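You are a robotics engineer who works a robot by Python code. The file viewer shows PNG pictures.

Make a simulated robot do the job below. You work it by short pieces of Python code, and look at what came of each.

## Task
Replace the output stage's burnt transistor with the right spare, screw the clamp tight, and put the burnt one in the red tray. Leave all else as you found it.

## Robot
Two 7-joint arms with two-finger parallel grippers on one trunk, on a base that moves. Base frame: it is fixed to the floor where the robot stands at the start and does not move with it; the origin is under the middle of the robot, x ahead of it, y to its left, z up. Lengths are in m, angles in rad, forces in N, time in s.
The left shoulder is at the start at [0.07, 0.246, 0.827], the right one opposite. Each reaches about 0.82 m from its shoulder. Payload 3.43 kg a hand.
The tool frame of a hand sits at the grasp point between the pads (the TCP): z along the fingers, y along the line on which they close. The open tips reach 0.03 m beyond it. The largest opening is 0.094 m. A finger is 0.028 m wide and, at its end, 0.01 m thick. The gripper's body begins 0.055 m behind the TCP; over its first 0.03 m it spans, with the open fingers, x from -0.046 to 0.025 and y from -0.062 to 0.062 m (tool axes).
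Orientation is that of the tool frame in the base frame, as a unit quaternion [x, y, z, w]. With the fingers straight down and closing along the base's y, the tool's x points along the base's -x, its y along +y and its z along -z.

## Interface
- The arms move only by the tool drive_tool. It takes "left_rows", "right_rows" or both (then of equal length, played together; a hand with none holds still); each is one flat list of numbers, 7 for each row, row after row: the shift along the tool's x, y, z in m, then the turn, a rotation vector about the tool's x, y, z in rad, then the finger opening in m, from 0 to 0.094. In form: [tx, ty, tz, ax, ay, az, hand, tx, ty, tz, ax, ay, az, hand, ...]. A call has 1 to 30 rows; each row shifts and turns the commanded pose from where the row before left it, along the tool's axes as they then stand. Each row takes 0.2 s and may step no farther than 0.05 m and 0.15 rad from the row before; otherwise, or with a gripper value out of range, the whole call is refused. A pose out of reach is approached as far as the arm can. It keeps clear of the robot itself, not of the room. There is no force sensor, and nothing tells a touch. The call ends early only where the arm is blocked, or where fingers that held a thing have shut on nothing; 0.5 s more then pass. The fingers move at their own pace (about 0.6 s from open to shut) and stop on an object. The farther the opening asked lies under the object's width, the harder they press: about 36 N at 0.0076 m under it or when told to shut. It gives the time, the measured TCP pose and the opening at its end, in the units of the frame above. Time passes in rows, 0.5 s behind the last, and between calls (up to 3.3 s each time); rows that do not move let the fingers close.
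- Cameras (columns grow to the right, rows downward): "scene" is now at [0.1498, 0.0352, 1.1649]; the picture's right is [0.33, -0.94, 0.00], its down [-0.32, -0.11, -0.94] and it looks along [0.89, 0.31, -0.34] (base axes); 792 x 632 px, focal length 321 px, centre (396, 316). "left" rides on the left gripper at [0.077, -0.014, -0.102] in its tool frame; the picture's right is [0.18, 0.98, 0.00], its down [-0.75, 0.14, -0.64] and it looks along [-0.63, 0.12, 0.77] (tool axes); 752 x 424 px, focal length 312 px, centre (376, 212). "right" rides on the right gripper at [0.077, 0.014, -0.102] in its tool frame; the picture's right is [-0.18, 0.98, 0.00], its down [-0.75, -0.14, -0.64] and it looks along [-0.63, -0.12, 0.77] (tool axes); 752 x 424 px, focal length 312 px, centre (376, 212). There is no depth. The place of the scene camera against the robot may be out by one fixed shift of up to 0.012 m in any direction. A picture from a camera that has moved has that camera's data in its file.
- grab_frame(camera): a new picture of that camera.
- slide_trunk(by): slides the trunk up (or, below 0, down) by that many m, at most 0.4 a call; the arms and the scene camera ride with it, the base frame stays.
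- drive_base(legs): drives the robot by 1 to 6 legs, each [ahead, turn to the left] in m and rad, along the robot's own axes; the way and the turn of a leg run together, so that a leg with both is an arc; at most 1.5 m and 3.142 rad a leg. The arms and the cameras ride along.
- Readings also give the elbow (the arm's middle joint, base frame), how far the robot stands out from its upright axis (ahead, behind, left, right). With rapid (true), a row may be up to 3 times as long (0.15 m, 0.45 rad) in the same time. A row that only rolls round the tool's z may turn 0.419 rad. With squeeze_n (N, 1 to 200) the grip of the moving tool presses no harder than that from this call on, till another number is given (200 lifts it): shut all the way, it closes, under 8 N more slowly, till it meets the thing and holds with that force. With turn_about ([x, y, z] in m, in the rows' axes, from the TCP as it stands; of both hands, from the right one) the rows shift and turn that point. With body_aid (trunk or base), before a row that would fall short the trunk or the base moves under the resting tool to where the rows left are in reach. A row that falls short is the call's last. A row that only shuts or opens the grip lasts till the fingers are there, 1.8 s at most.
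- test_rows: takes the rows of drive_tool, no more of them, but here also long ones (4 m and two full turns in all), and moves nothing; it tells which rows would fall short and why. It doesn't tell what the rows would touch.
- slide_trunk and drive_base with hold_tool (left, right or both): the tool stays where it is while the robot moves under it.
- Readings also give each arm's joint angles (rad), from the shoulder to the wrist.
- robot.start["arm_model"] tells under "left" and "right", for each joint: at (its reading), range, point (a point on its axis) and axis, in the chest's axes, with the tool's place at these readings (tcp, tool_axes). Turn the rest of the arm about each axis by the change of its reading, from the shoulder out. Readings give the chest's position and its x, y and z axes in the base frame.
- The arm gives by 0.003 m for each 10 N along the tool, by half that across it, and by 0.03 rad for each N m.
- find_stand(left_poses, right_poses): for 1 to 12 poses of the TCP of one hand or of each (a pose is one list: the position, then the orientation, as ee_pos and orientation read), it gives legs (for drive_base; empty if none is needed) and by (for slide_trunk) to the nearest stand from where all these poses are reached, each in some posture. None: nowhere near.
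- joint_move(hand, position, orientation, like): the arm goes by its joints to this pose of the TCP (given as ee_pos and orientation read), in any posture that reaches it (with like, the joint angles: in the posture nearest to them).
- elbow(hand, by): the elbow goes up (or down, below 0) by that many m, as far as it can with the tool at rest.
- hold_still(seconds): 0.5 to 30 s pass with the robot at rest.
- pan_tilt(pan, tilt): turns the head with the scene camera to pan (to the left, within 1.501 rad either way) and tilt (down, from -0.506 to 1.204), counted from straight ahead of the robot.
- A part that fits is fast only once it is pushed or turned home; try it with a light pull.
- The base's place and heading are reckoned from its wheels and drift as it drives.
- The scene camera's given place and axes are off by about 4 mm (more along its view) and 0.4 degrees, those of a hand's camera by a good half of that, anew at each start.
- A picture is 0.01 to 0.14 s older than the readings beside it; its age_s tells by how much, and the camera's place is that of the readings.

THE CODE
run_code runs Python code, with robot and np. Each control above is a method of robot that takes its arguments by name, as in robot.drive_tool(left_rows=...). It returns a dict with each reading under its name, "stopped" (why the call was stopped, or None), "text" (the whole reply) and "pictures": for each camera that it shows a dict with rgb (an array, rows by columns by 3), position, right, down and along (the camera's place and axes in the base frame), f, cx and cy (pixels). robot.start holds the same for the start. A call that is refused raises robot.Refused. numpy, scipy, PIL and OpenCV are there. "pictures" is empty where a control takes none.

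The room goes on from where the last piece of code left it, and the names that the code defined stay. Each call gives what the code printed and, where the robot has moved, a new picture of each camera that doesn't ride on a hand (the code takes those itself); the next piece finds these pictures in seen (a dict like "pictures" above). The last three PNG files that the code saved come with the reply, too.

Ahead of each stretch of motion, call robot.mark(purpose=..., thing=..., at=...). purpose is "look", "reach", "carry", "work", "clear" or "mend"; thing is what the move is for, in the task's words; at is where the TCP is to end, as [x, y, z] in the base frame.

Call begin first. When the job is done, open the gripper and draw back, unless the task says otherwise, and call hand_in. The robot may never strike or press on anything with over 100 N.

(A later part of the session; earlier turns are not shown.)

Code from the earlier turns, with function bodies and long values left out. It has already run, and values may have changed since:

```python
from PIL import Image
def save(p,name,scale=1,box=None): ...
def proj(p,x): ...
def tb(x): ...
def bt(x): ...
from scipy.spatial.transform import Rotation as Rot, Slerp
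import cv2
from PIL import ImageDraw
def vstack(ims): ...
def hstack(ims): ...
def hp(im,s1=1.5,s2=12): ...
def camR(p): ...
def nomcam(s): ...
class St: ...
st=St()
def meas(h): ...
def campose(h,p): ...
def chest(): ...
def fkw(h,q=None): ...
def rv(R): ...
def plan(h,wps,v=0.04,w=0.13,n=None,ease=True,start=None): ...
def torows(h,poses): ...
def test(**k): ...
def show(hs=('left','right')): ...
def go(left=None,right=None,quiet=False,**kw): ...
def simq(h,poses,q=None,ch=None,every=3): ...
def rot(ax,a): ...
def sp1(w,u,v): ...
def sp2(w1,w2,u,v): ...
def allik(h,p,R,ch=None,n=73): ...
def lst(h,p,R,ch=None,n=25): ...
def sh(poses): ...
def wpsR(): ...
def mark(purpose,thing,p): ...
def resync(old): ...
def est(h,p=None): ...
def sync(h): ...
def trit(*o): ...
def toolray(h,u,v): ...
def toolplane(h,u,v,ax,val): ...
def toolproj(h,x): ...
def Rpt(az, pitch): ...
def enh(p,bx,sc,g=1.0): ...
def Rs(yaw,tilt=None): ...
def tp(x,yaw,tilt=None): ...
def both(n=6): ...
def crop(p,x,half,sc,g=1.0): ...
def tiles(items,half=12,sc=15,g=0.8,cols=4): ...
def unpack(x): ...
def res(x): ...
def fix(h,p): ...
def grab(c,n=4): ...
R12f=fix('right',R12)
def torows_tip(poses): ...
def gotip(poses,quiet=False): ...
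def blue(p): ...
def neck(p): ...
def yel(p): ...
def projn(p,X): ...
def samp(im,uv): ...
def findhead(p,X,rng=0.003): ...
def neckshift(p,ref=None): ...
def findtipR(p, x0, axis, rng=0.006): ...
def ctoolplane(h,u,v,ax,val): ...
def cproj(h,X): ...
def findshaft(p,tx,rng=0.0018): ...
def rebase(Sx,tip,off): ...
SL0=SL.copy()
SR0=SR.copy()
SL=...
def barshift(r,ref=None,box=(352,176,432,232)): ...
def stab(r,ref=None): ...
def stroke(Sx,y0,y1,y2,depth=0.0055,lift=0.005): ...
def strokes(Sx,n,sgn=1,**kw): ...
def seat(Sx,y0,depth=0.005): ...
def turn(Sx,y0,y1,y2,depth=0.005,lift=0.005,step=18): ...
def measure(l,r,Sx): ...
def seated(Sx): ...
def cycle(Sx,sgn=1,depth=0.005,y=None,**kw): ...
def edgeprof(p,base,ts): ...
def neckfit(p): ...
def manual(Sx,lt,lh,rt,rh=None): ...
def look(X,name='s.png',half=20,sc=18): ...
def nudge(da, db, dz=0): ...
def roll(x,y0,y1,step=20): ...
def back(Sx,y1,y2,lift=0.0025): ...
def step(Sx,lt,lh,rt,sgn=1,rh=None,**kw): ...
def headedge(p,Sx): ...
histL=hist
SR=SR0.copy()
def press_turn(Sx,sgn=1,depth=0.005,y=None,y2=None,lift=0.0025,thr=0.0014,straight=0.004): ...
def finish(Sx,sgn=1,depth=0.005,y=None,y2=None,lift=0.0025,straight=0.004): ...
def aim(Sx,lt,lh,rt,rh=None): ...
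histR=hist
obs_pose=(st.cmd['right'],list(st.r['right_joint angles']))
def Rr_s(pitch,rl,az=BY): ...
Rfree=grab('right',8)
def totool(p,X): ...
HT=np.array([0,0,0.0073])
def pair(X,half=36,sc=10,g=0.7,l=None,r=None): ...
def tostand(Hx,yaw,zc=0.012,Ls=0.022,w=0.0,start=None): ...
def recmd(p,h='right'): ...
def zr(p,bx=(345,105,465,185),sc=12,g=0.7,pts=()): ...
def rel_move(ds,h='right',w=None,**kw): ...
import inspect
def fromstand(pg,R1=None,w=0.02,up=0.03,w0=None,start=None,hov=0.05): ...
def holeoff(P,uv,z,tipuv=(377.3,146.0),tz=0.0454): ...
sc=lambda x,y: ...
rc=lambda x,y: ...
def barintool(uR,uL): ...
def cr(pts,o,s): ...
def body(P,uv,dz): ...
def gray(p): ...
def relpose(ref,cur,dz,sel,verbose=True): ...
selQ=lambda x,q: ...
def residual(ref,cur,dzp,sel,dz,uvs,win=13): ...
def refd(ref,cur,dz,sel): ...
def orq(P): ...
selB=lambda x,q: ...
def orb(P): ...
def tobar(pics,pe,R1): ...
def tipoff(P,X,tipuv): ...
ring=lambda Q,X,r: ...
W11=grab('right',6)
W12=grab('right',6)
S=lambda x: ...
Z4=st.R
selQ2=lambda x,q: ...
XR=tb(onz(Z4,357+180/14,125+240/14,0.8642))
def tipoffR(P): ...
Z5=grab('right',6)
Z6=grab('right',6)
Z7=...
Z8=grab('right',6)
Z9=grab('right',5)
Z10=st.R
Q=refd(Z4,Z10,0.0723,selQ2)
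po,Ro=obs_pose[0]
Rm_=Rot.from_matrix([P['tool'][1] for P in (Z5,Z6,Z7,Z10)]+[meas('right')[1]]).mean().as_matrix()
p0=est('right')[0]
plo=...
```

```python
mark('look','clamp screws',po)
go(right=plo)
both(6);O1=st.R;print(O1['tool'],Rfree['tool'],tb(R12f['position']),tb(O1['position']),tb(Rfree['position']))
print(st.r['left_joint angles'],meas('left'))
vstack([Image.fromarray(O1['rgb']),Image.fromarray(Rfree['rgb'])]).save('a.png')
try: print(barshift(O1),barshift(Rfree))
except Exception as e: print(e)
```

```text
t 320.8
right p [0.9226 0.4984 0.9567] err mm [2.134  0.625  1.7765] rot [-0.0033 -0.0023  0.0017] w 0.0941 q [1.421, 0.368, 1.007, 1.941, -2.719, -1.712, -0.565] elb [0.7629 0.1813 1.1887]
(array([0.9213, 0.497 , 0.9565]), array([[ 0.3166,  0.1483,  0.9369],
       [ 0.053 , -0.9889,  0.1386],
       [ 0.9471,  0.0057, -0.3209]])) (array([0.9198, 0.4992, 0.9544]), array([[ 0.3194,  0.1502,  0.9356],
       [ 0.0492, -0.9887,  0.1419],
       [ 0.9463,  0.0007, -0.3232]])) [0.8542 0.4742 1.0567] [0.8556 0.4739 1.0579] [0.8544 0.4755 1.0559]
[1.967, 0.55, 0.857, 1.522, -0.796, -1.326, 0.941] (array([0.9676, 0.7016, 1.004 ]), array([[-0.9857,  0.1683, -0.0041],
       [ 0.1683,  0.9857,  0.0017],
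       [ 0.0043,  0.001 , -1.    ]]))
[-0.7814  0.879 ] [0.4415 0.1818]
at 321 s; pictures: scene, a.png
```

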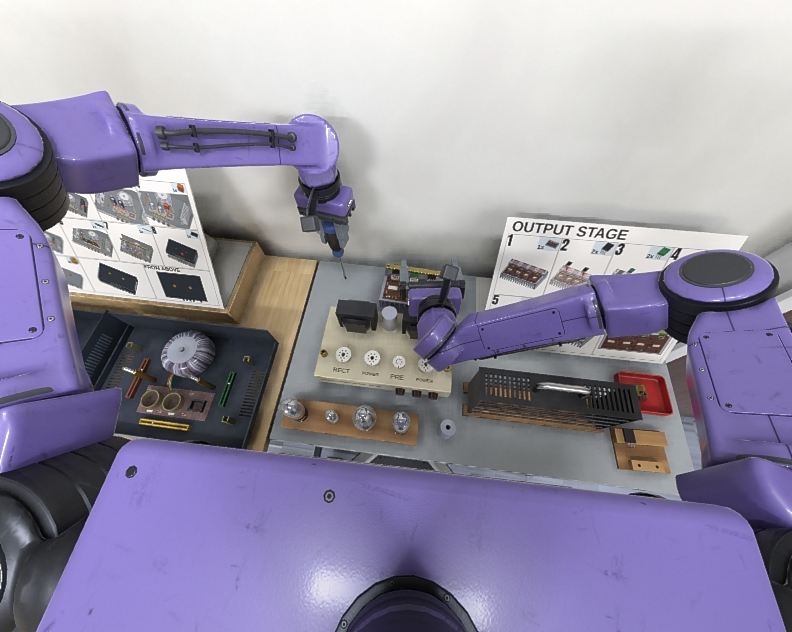

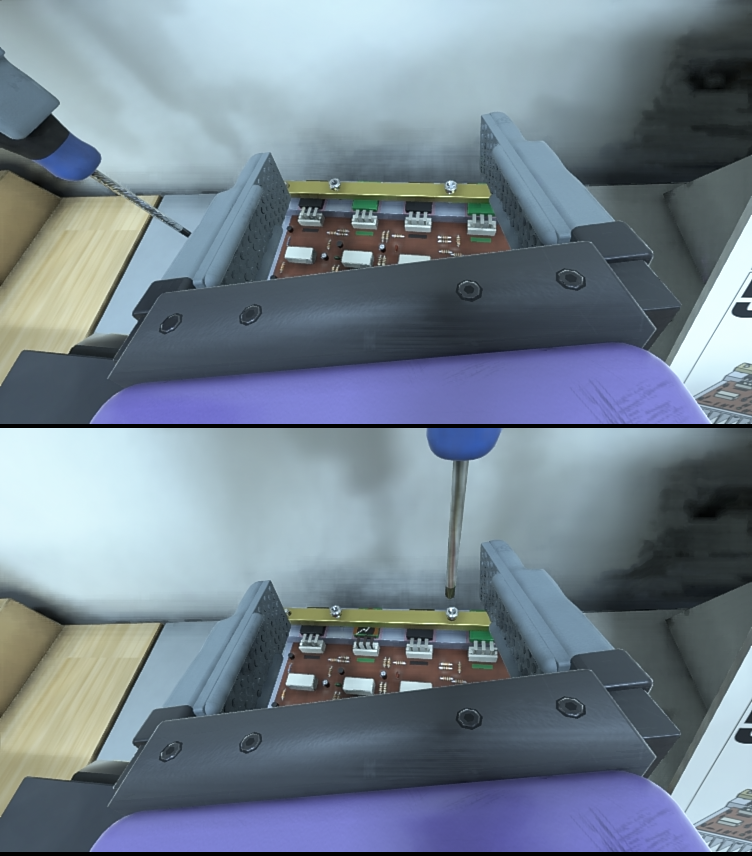

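```python
def barshift(r,ref=None,box=(383,190,440,240)):
    ref=ref or R12f
    f=lambda p:np.log(p['rgb'].astype('f4').mean(-1)+15)[box[1]:box[3],box[0]:box[2]]
    w=np.eye(2,3,dtype='f4');_,w=cv2.findTransformECC(f(ref),f(r),w,cv2.MOTION_TRANSLATION,(3,50,1e-5),None,3);return w[:,2]
print(barshift(O1),barshift(Rfree))
def headcrop(P,Sx,sc=18):
    c=proj(R12f,bt([Sx[0],Sx[1],0.8695]));u,v=int(round(c[0])),int(round(c[1]))
    im=enh(stab(P),(u-14,v-14,u+14,v+14),sc,0.9);d=ImageDraw.Draw(im)
    for y in range(0,28*sc,2*sc): d.line([0,y,12,y],fill=(255,0,0))
    return im
vstack([hstack([headcrop(P,Sx) for P in (O1,Rfree,R12f)]) for Sx in (SL,SR)]).save('a.png')
```

```text
[-0.8032  1.0722] [0.3723 0.1509]
at 321 s; pictures: a.png
```

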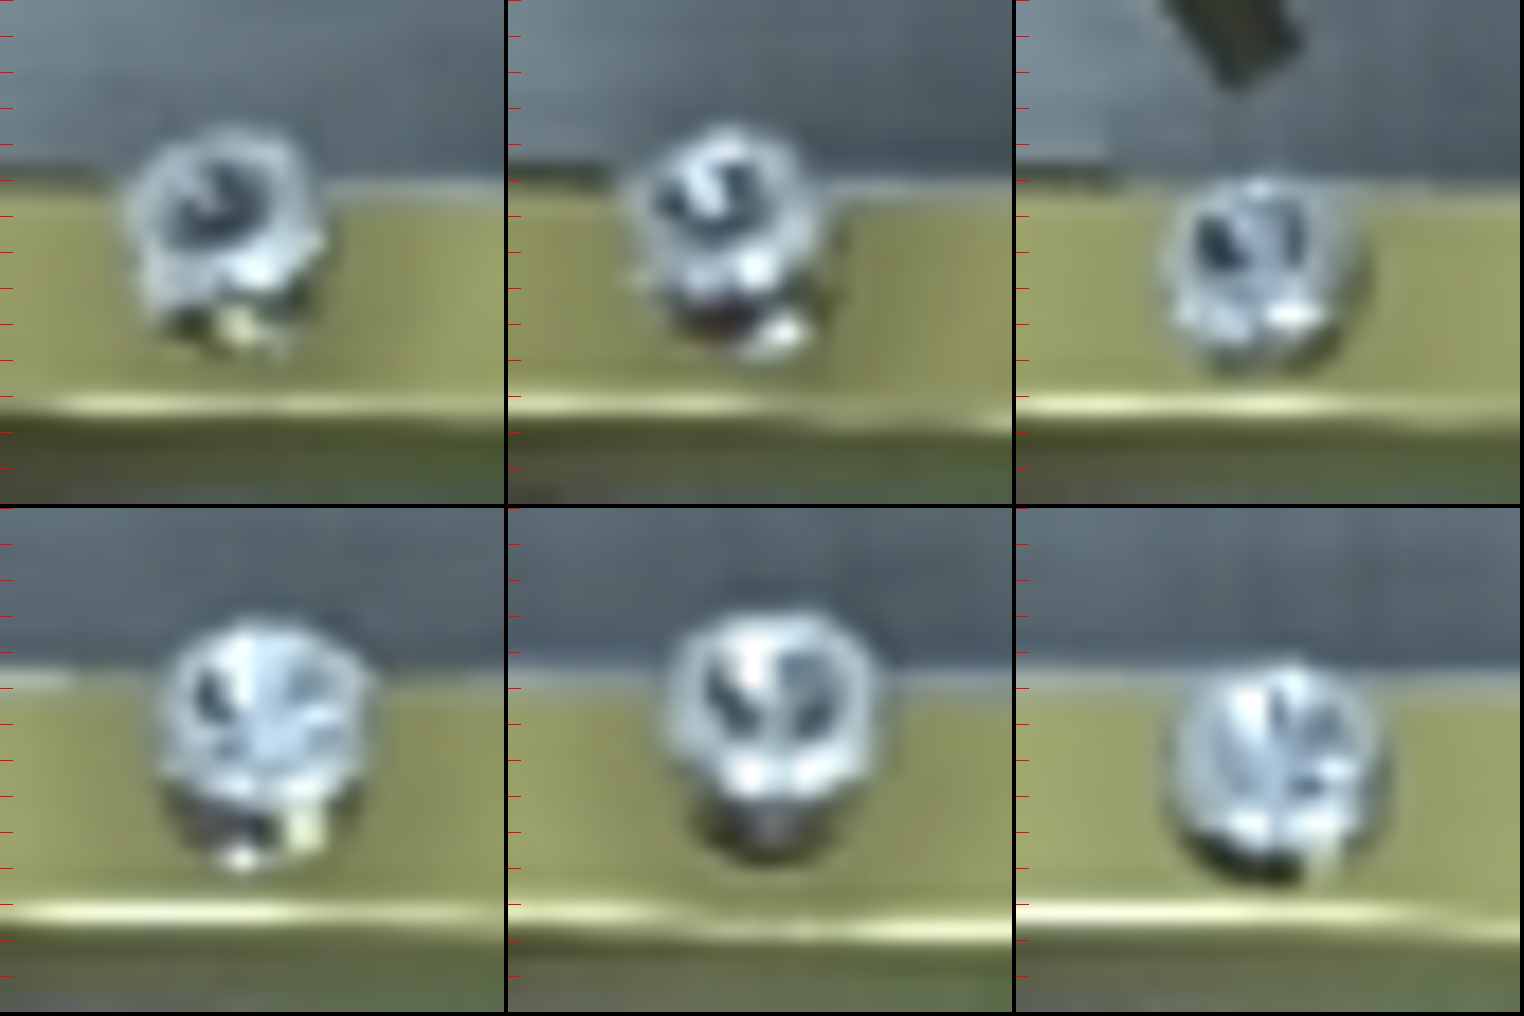

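```python
SL[2]=0.8722;SR[2]=0.8722
Ls_=[grab('left',1) for _ in range(1)]
st.cmd['left']=est('left');p0,R0=st.cmd['left'];x0=p0+R0@st.tip;print(x0)
w=[tp(x0+[0.003,-0.01,0.045],0,0.02),tp([0.985,0.62,0.894],45,0.06),tp(SL+[0,0.004,0.016],76),tp(SL+[0,0,0.004],78)]
pl=plan('left',w,v=0.03,w=0.13);print(len(pl));test(left=pl)
mark('reach','left clamp screw',w[-1][0])
go(left=pl)
hist=[O1]
look(SL)
```

```text
[0.9678 0.7011 0.8295]
14
every row is in reach
t 324.1
left p [0.9762 0.5491 1.05  ] err mm [-1.5141 -0.6718 -0.4093] rot [ 0.0002  0.0021 -0.0052] w 0.0298 q [2.169, 0.014, 0.663, 1.356, -0.38, -1.154, 2.452] elb [0.7324 0.7384 1.3929]
  tip cam [0.9894 0.5509 0.8757] ee [0.9889 0.5504 0.8758] cmd [0.9908 0.5511 0.8762] rot [-0.0014  0.0013 -0.007 ] w 0.0298
at 324 s; pictures: scene, s.png
```

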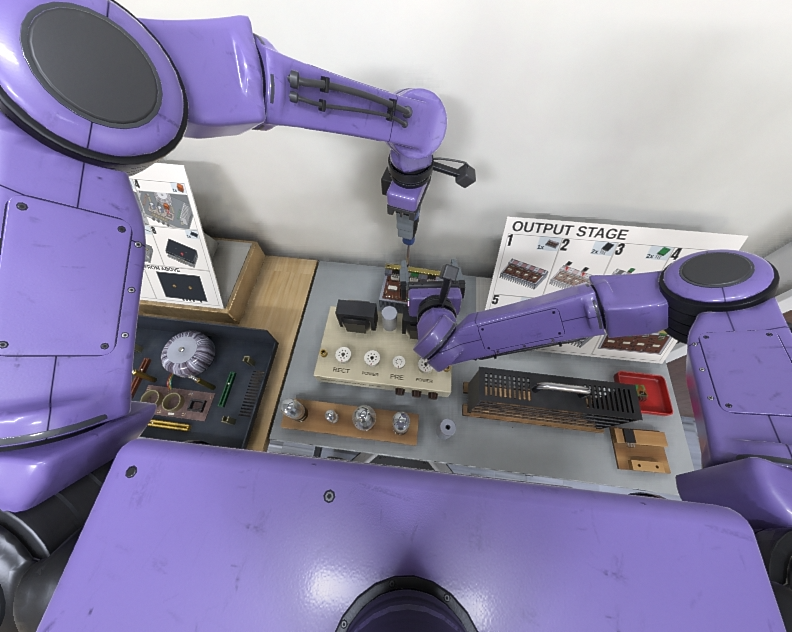

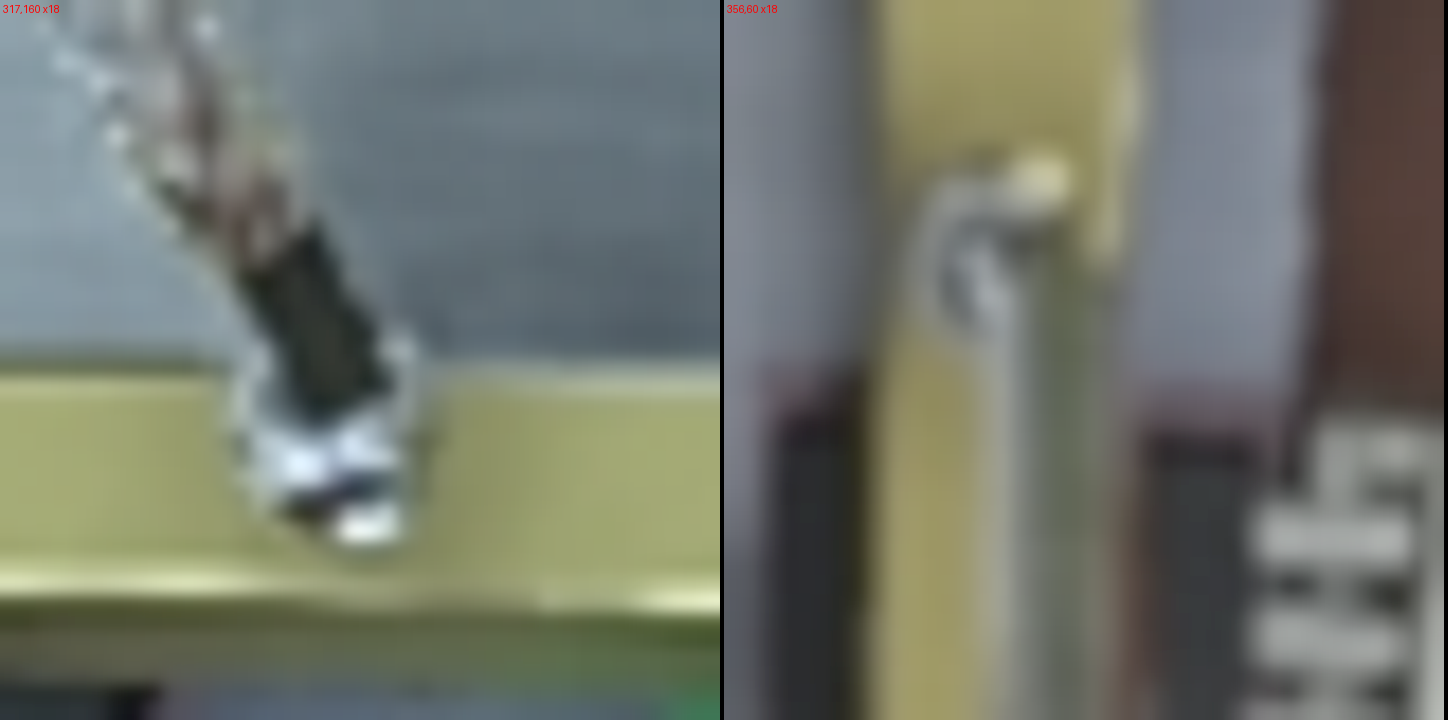

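```python
print((cproj('left',st.tip)-[356,60])*18+[724,0],(proj(R12f,bt(SL))-[317,160])*18)
aim(SL,(1050,255),(990,265),(355,405),(328,385))
gotip([tp(SL+[0,0,0.002],78)],quiet=True)
look(SL)
```

```text
[1053.2473  243.3428] [333.4989 389.7479]
off [-3.2 -2.4  3.4] res [ 0.  -1.4 -0.7  0.4 -0.2] tip [-0.0011 -0.0008  0.1749] rh [335.2222 181.3889] hl [0.9927 0.5529 0.8722]
  tip cam [0.9921 0.5527 0.8749] ee [0.9921 0.553  0.8753] cmd [0.9908 0.5511 0.8742] rot [-0.0009  0.002  -0.0092] w 0.0298
at 325 s; pictures: scene, s.png
```

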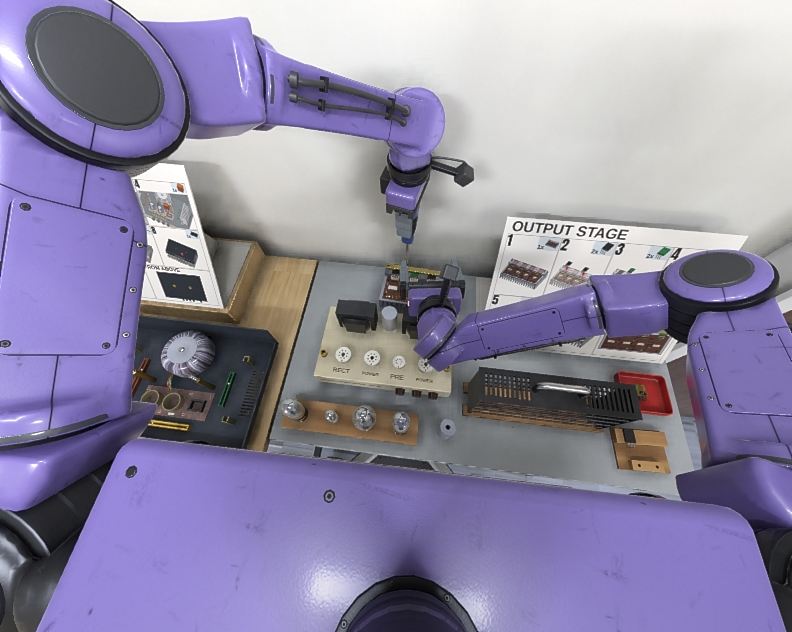

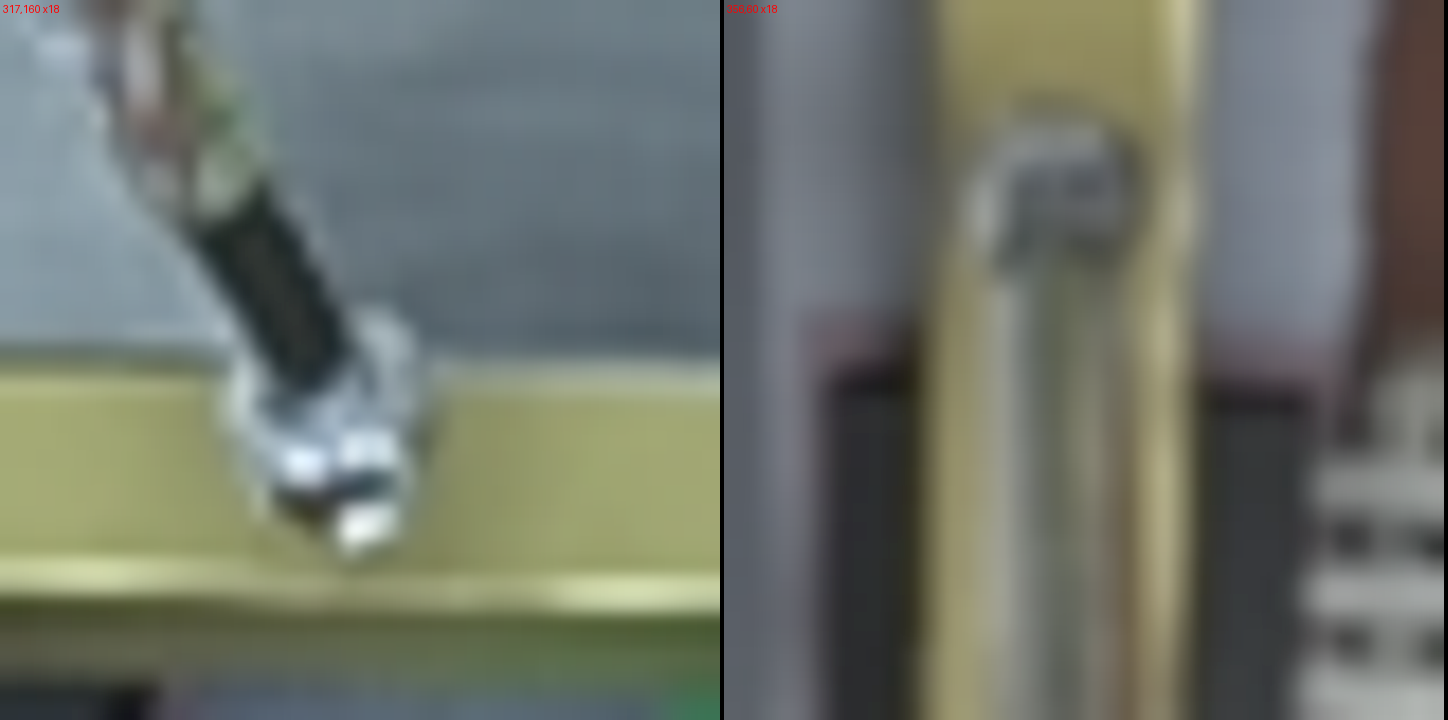

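```python
mark('work','left clamp screw',tp(SL,78)[0])
st.rise=0.0004
step(SL,(1052,242),(1050,205),(320,367),-1,rh=(328,385),depth=0.0055)
```

```text
off [-0.3 -0.1  2.5] res [ 0.1 -1.4 -1.1  0.3 -0.5] tip [-0.0005 -0.0008  0.1749] rh [335.2222 181.3889] hl [0.9923 0.552  0.8722]
  tip cam [0.9923 0.5534 0.8708] ee [0.9925 0.5525 0.8692] cmd [0.9908 0.5511 0.8667] rot [-0.0003  0.0013 -0.0083] w 0.0298
  sunk mm 2.2
  tip cam [0.9907 0.5516 0.8706] ee [0.9922 0.5511 0.8693] cmd [0.9908 0.5511 0.8667] rot [ 0.0009  0.0053 -0.0032] w 0.0298
  end sunk mm 1.8
  tip cam [0.9929 0.5517 0.8746] ee [0.9939 0.553  0.8736] cmd [0.9908 0.5511 0.8743] rot [ 0.0028  0.0012 -0.0077] w 0.0298
[0.9908 0.5511 0.8718]
head [0.9913 0.5521 0.8718] 0.17 tip [-0.0026 -0.0019  0.1747] 0.31 | off L [ 2.6 -0.8  2.8] off R [1.5 0.1 2.8] 0.79 dz -3.4 => [3.1 1.1 2.3]
at 331 s; pictures: scene, s.png
```

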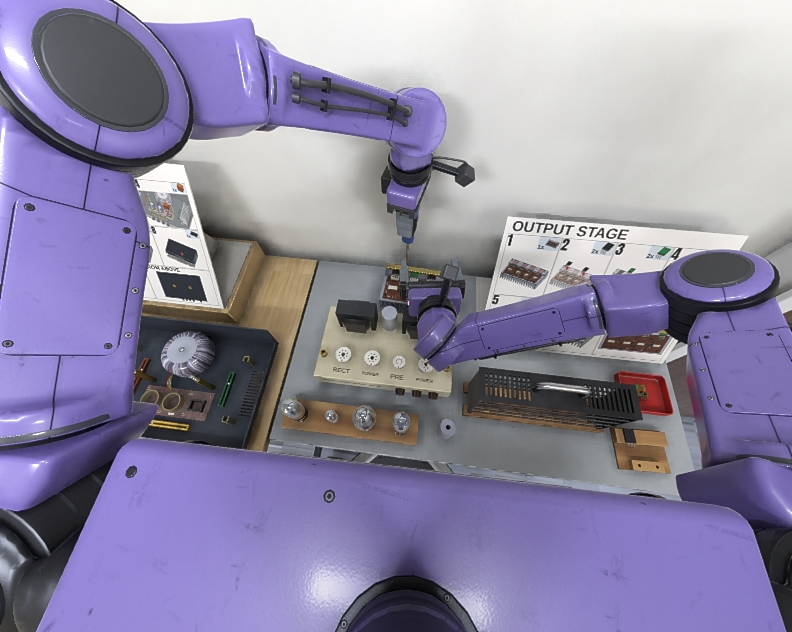

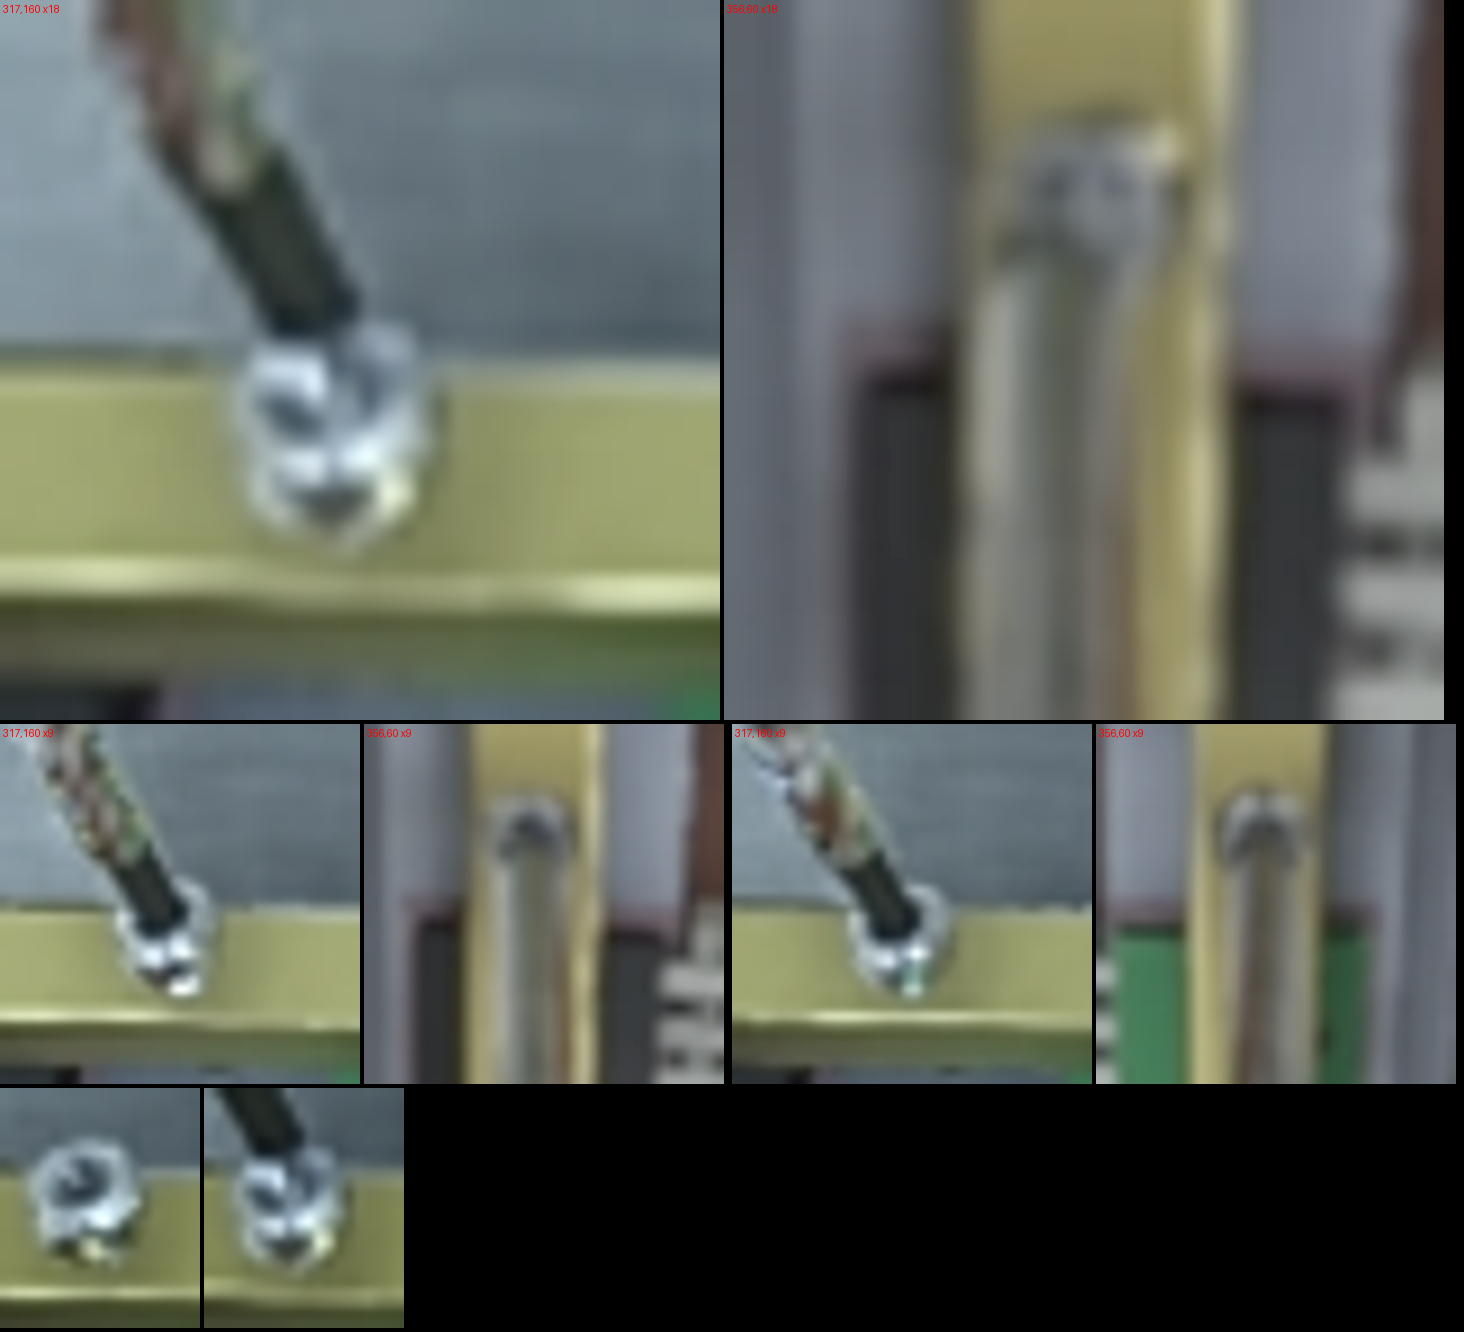

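```python
step(SL,(1050,245),(1093,205),(320,322),-1,rh=(335,391),depth=0.006)
```

```text
off [1.9 0.4 2.4] res [-0.1 -1.  -0.1  0.3  0.2] tip [-0.001  -0.0009  0.1751] rh [335.6111 181.7222] hl [0.9912 0.5515 0.8718]
  tip cam [0.9927 0.5516 0.8699] ee [0.9916 0.551  0.8697] cmd [0.9908 0.5511 0.8658] rot [ 0.0045 -0.0087 -0.0063] w 0.0298
  sunk mm 2.0
  tip cam [0.9919 0.5533 0.8699] ee [0.9915 0.5519 0.8693] cmd [0.9908 0.5511 0.8658] rot [ 0.0056 -0.0018 -0.0039] w 0.0298
  end sunk mm 1.8
  tip cam [0.9912 0.5525 0.874 ] ee [0.9909 0.5522 0.8727] cmd [0.9908 0.5511 0.8739] rot [-0.0007  0.0029 -0.007 ] w 0.0298
[0.9908 0.5511 0.8714]
head [0.9923 0.5526 0.8714] 0.17 tip [0.0003 0.002  0.1747] 0.26 | off L [-3.5  1.7  2.4] off R [0.1 1.7 2.6] 0.93 dz 4.3 => [-4.1 -0.7  1.7]
at 338 s; pictures: scene, s.png
```

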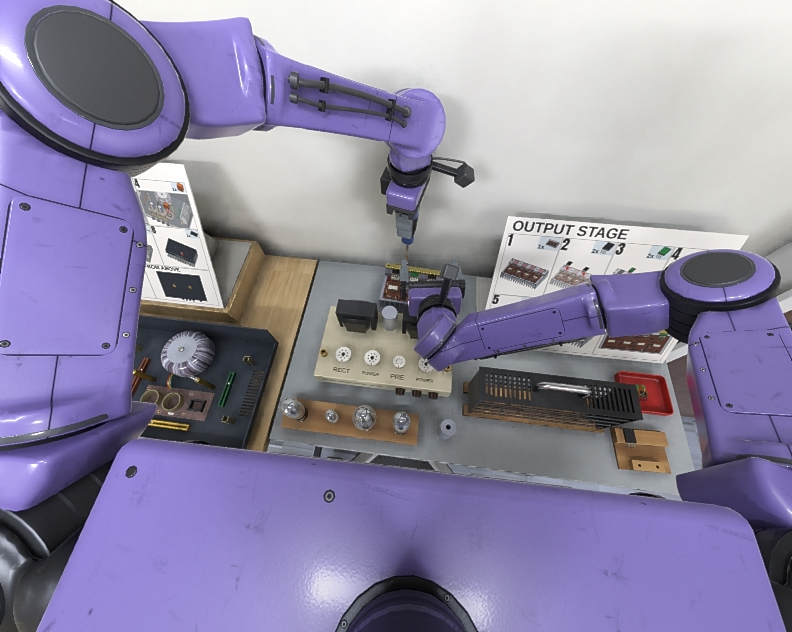

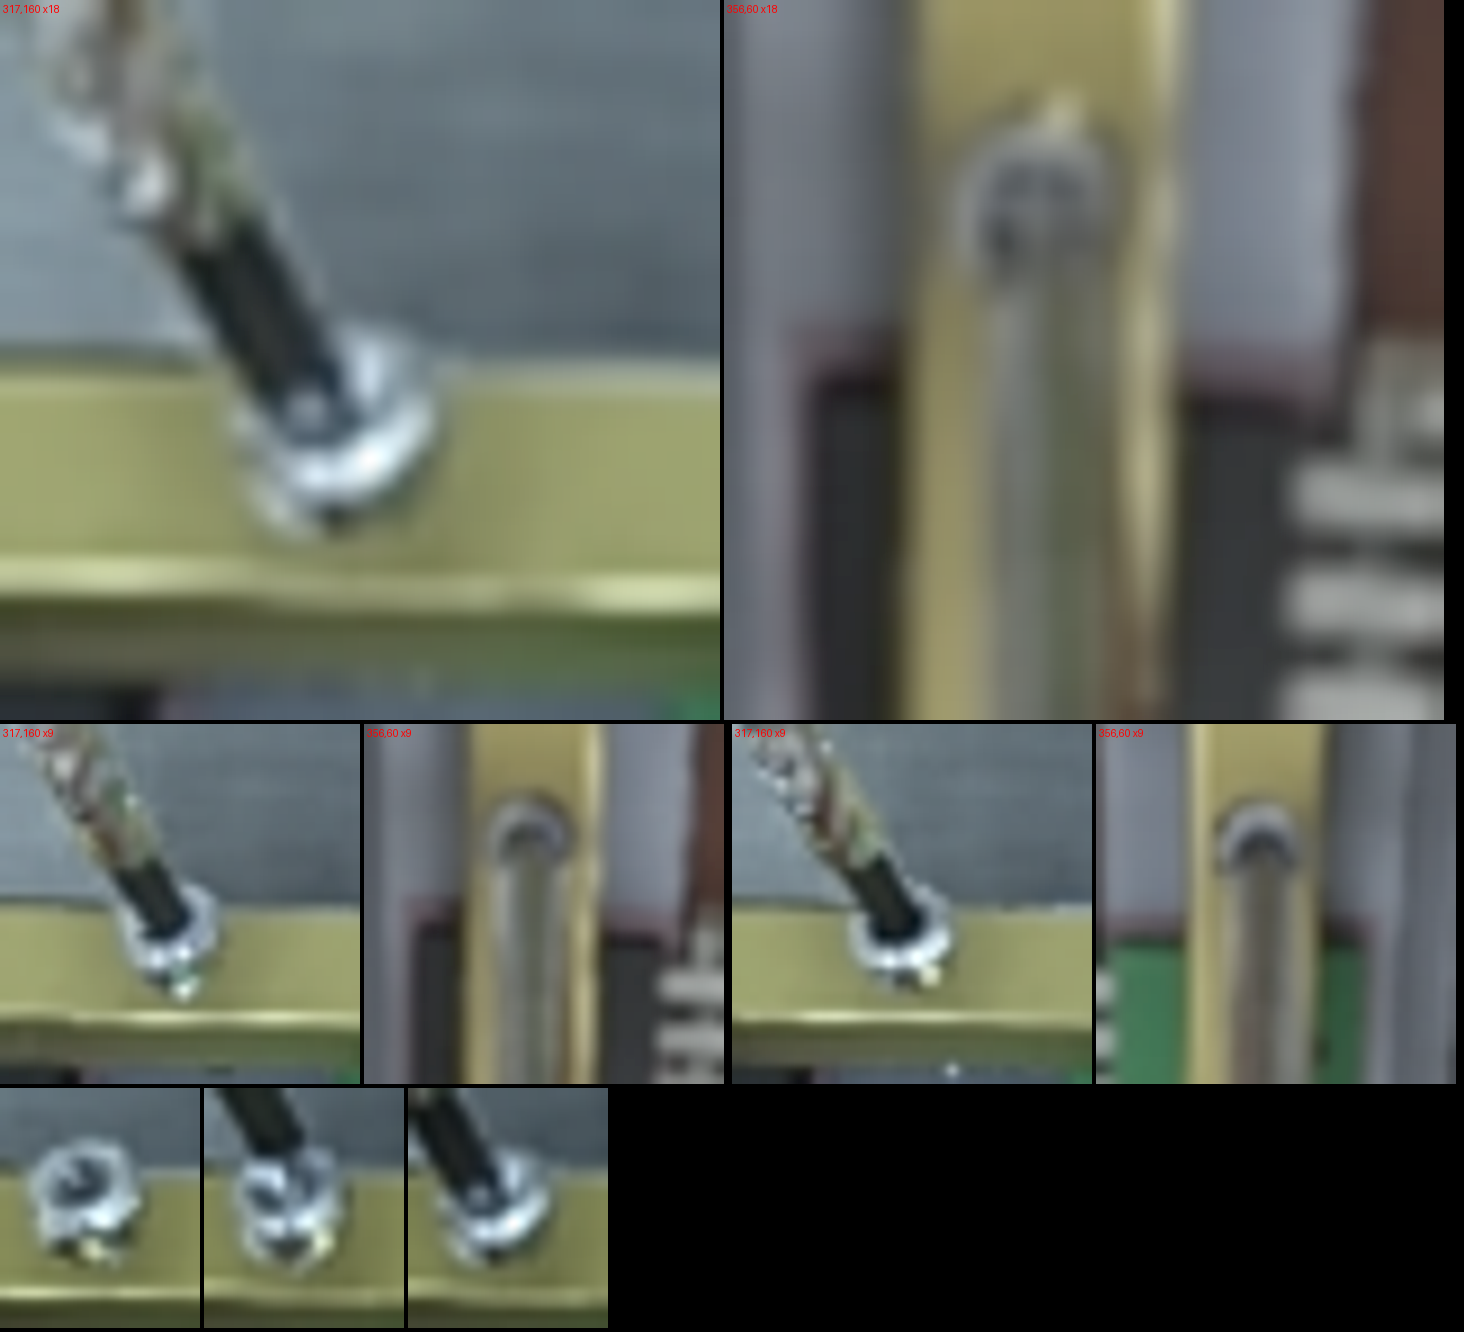

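```python
step(SL,(1054,250),(1033,210),(303,392),-1,rh=(337,397),depth=0.006)
```

```text
off [-1.1  0.8  2. ] res [-0.1 -0.6 -0.1  0.2  0.1] tip [-0.0015 -0.0006  0.1753] rh [335.7222 182.0556] hl [0.9922 0.5523 0.8714]
  tip cam [0.9914 0.5524 0.87  ] ee [0.9918 0.5515 0.8705] cmd [0.9908 0.5511 0.8654] rot [ 0.0025  0.0008 -0.0069] w 0.0298
  sunk mm 1.2
NOT SEATED
  tip cam [0.9914 0.5524 0.87  ] ee [0.9918 0.5515 0.8705] cmd [0.9908 0.5511 0.8654] rot [ 0.0025  0.0008 -0.0069] w 0.0298
at 339 s; pictures: scene, s.png
```

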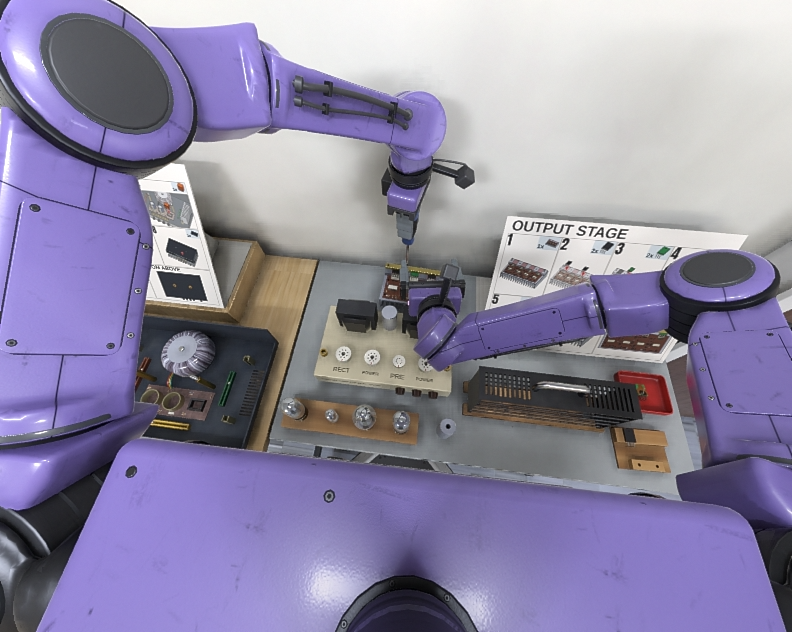

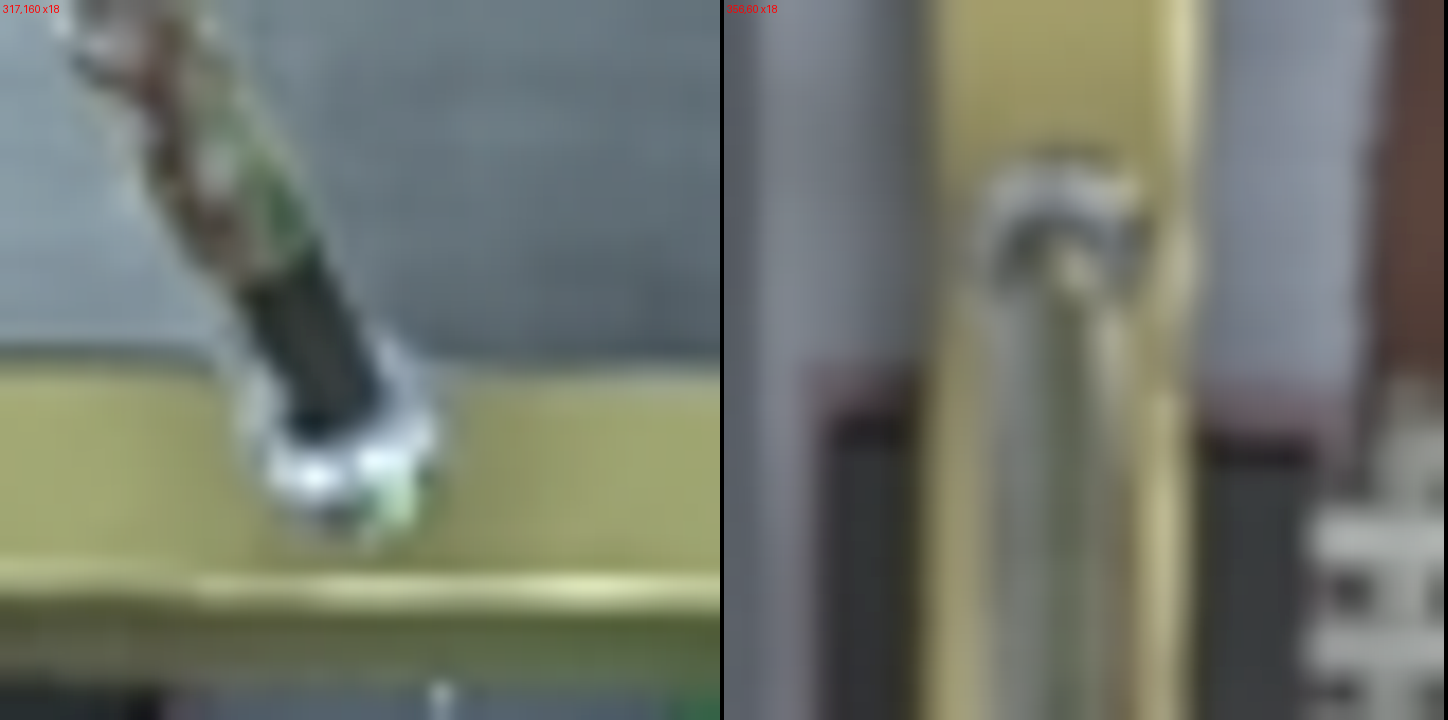

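```python
finish(SL,-1,0.006)
```

```text
tip cam [0.9911 0.5518 0.8681] ee [0.9924 0.552  0.8687] cmd [0.9908 0.5511 0.8654] rot [ 0.0044  0.0045 -0.0022] w 0.0298
  end sunk mm 2.6
  tip cam [0.9921 0.5525 0.8727] ee [0.993  0.5509 0.8731] cmd [0.9908 0.5511 0.8735] rot [ 0.0005  0.0004 -0.0047] w 0.0298
[0.9908 0.5511 0.871 ]
at 344 s; pictures: scene, s.png
```

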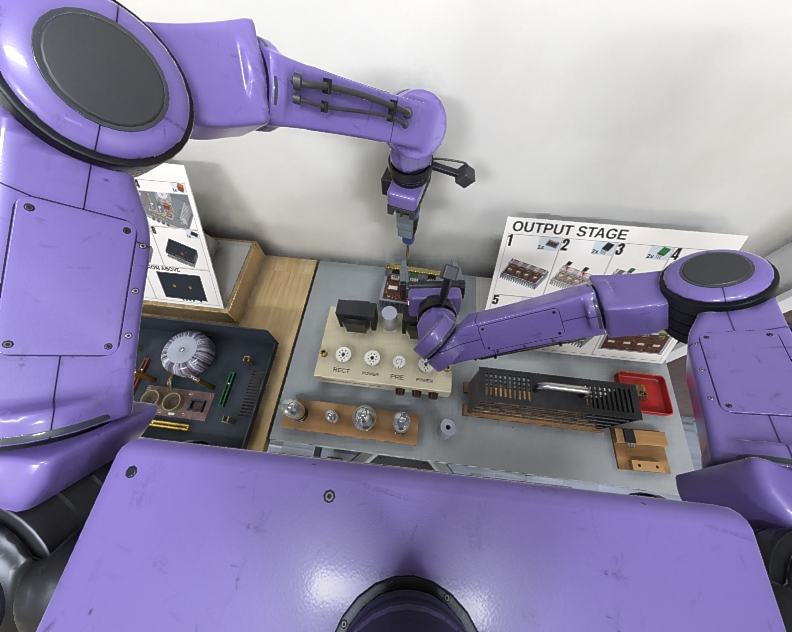

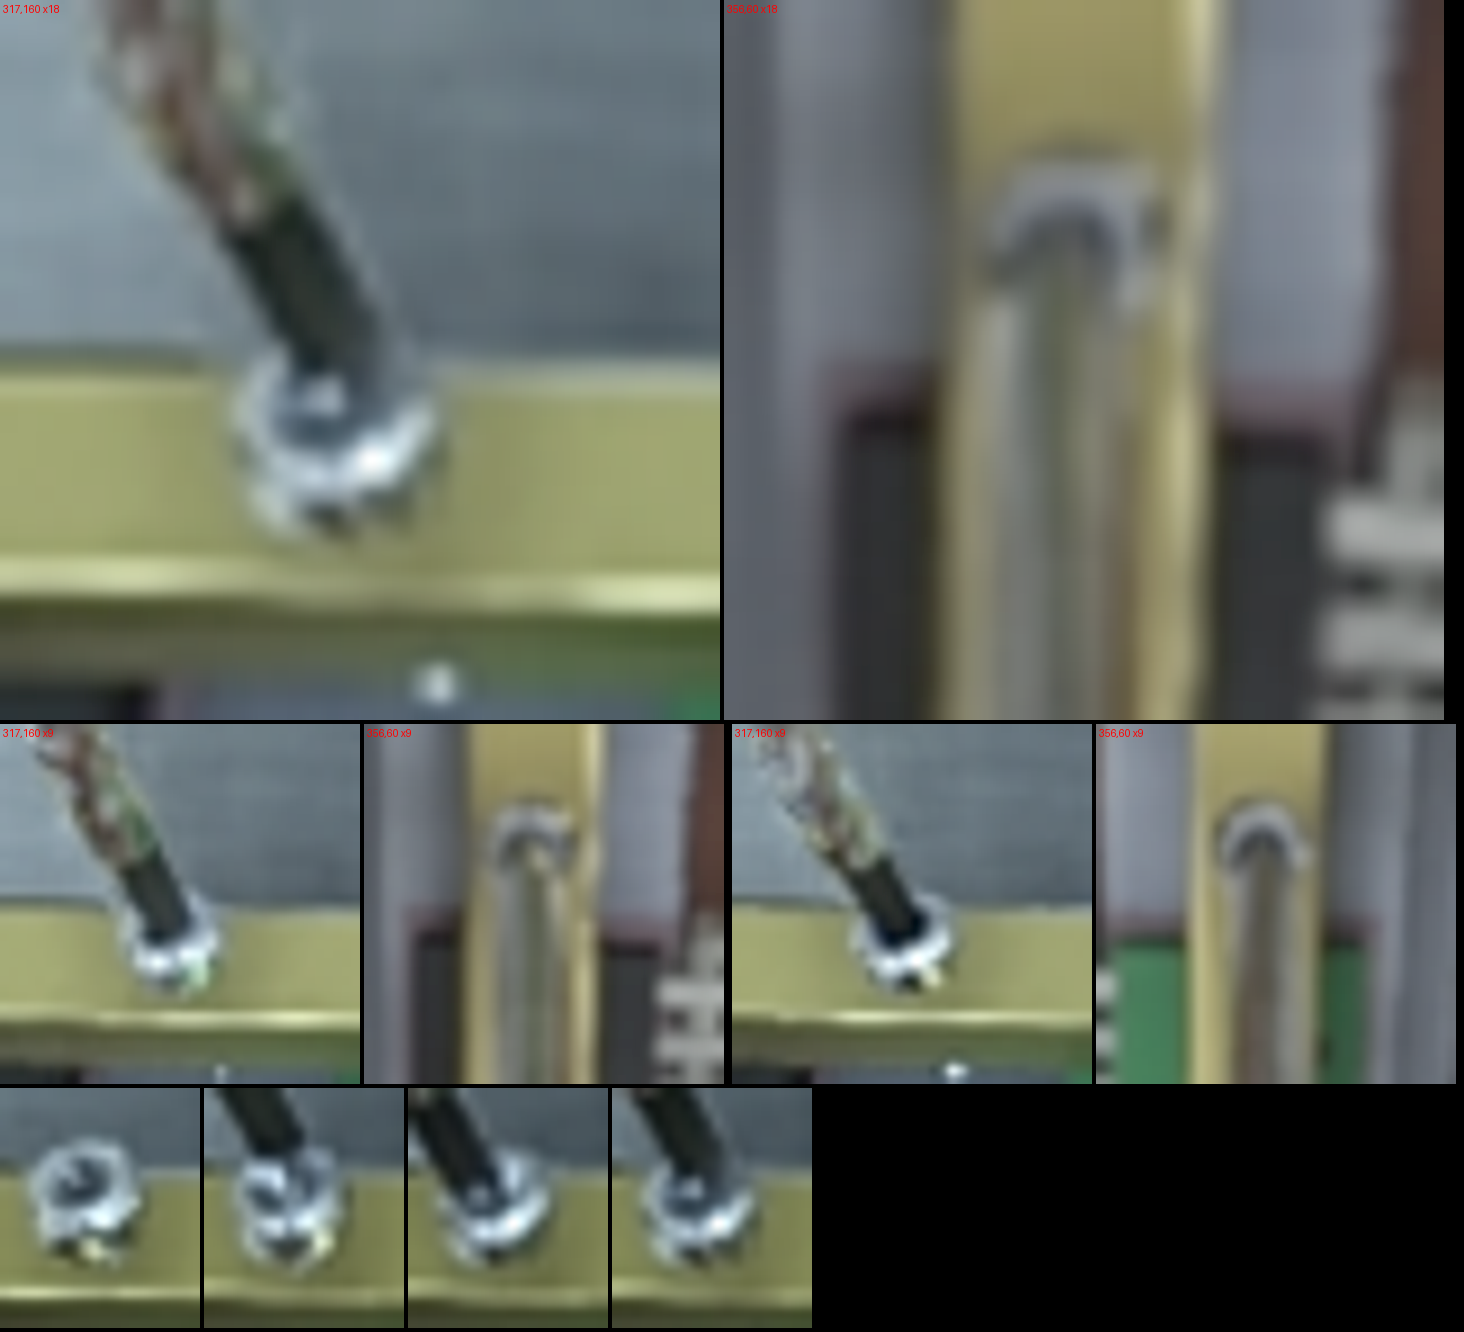

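```python
def strip(hs,Sx,sc=10):
    c=proj(R12f,bt([Sx[0],Sx[1],0.8695]));u,v=int(round(c[0])),int(round(c[1]));o=[]
    for p in hs:
        im=enh(stab(p),(u-9,v-10,u+7,v+11),sc,1.0);d=ImageDraw.Draw(im,'RGBA')
        for y in (5,11,14): d.line([0,y*sc,im.width,y*sc],fill=(255,0,0,110))
        o.append(im)
    return hstack(o)
print(len(histL),len(histR))
vstack([strip(histL[::-1],SL),strip(hist,SL)]).save('a.png')
```

```text
13 10
at 344 s; pictures: none, as the robot has not moved
```

View /tmp/a.png

```text
The path /tmp/a.png does not exist. Please provide a valid path.
```

```python
vstack([strip(histL[::-1][:10],SL),strip(hist+[R12f],SL)]).save('cmp.png')
```

```text
at 344 s; pictures: cmp.png
```

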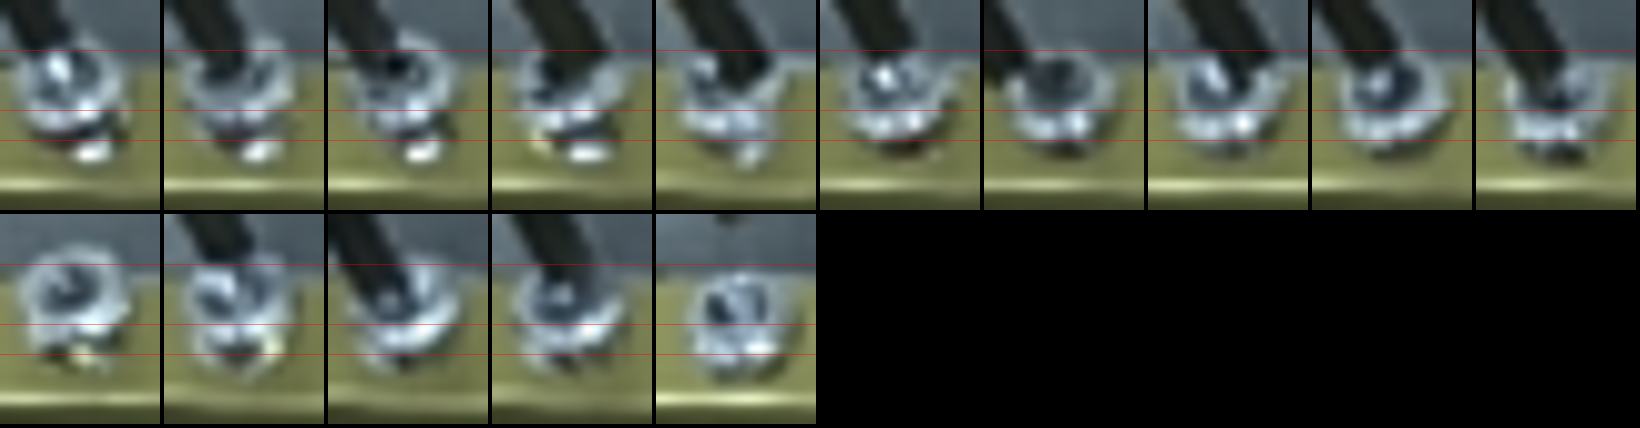

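```python
ends=[(st.Lend,st.Rend)]
step(SL,(1052,243),(1073,237),(338,360),-1,rh=(338,404),depth=0.006,thr=0.0008)
ends.append((st.Lend,st.Rend))
hstack([zr(ends[-1][0],(200,0,560,200),2),zr(ends[-1][1],(170,0,400,200),2)]).save('e.png')
```

```text
off [ 0.8 -0.4  2. ] res [-0.  -0.2  0.   0.1  0.1] tip [-0.0013 -0.0007  0.1744] rh [335.7778 182.4444] hl [0.9912 0.553  0.871 ]
  tip cam [0.9924 0.5518 0.8694] ee [0.9935 0.5512 0.8694] cmd [0.9908 0.5511 0.865 ] rot [ 0.002  -0.0038 -0.0069] w 0.0298
  sunk mm 1.6
  tip cam [0.9925 0.5522 0.8686] ee [0.9922 0.5527 0.8686] cmd [0.9908 0.5511 0.865 ] rot [ 0.002  -0.0031  0.0015] w 0.0298
  end sunk mm 2.0
  tip cam [0.9913 0.5522 0.8746] ee [0.9915 0.5518 0.8749] cmd [0.9908 0.5511 0.8731] rot [-0.0033  0.0026 -0.0068] w 0.0298
[0.9908 0.5511 0.8706]
head [0.9916 0.5519 0.8706] 0.18 tip [-0.0057 -0.0043  0.1747] 0.29 | off L [3.2 1.2 4.2] off R [1.5 2.4 4. ] 0.9 dz -4.7 => [4.1 3.9 4.4]
at 350 s; pictures: scene, s.png, e.png
```

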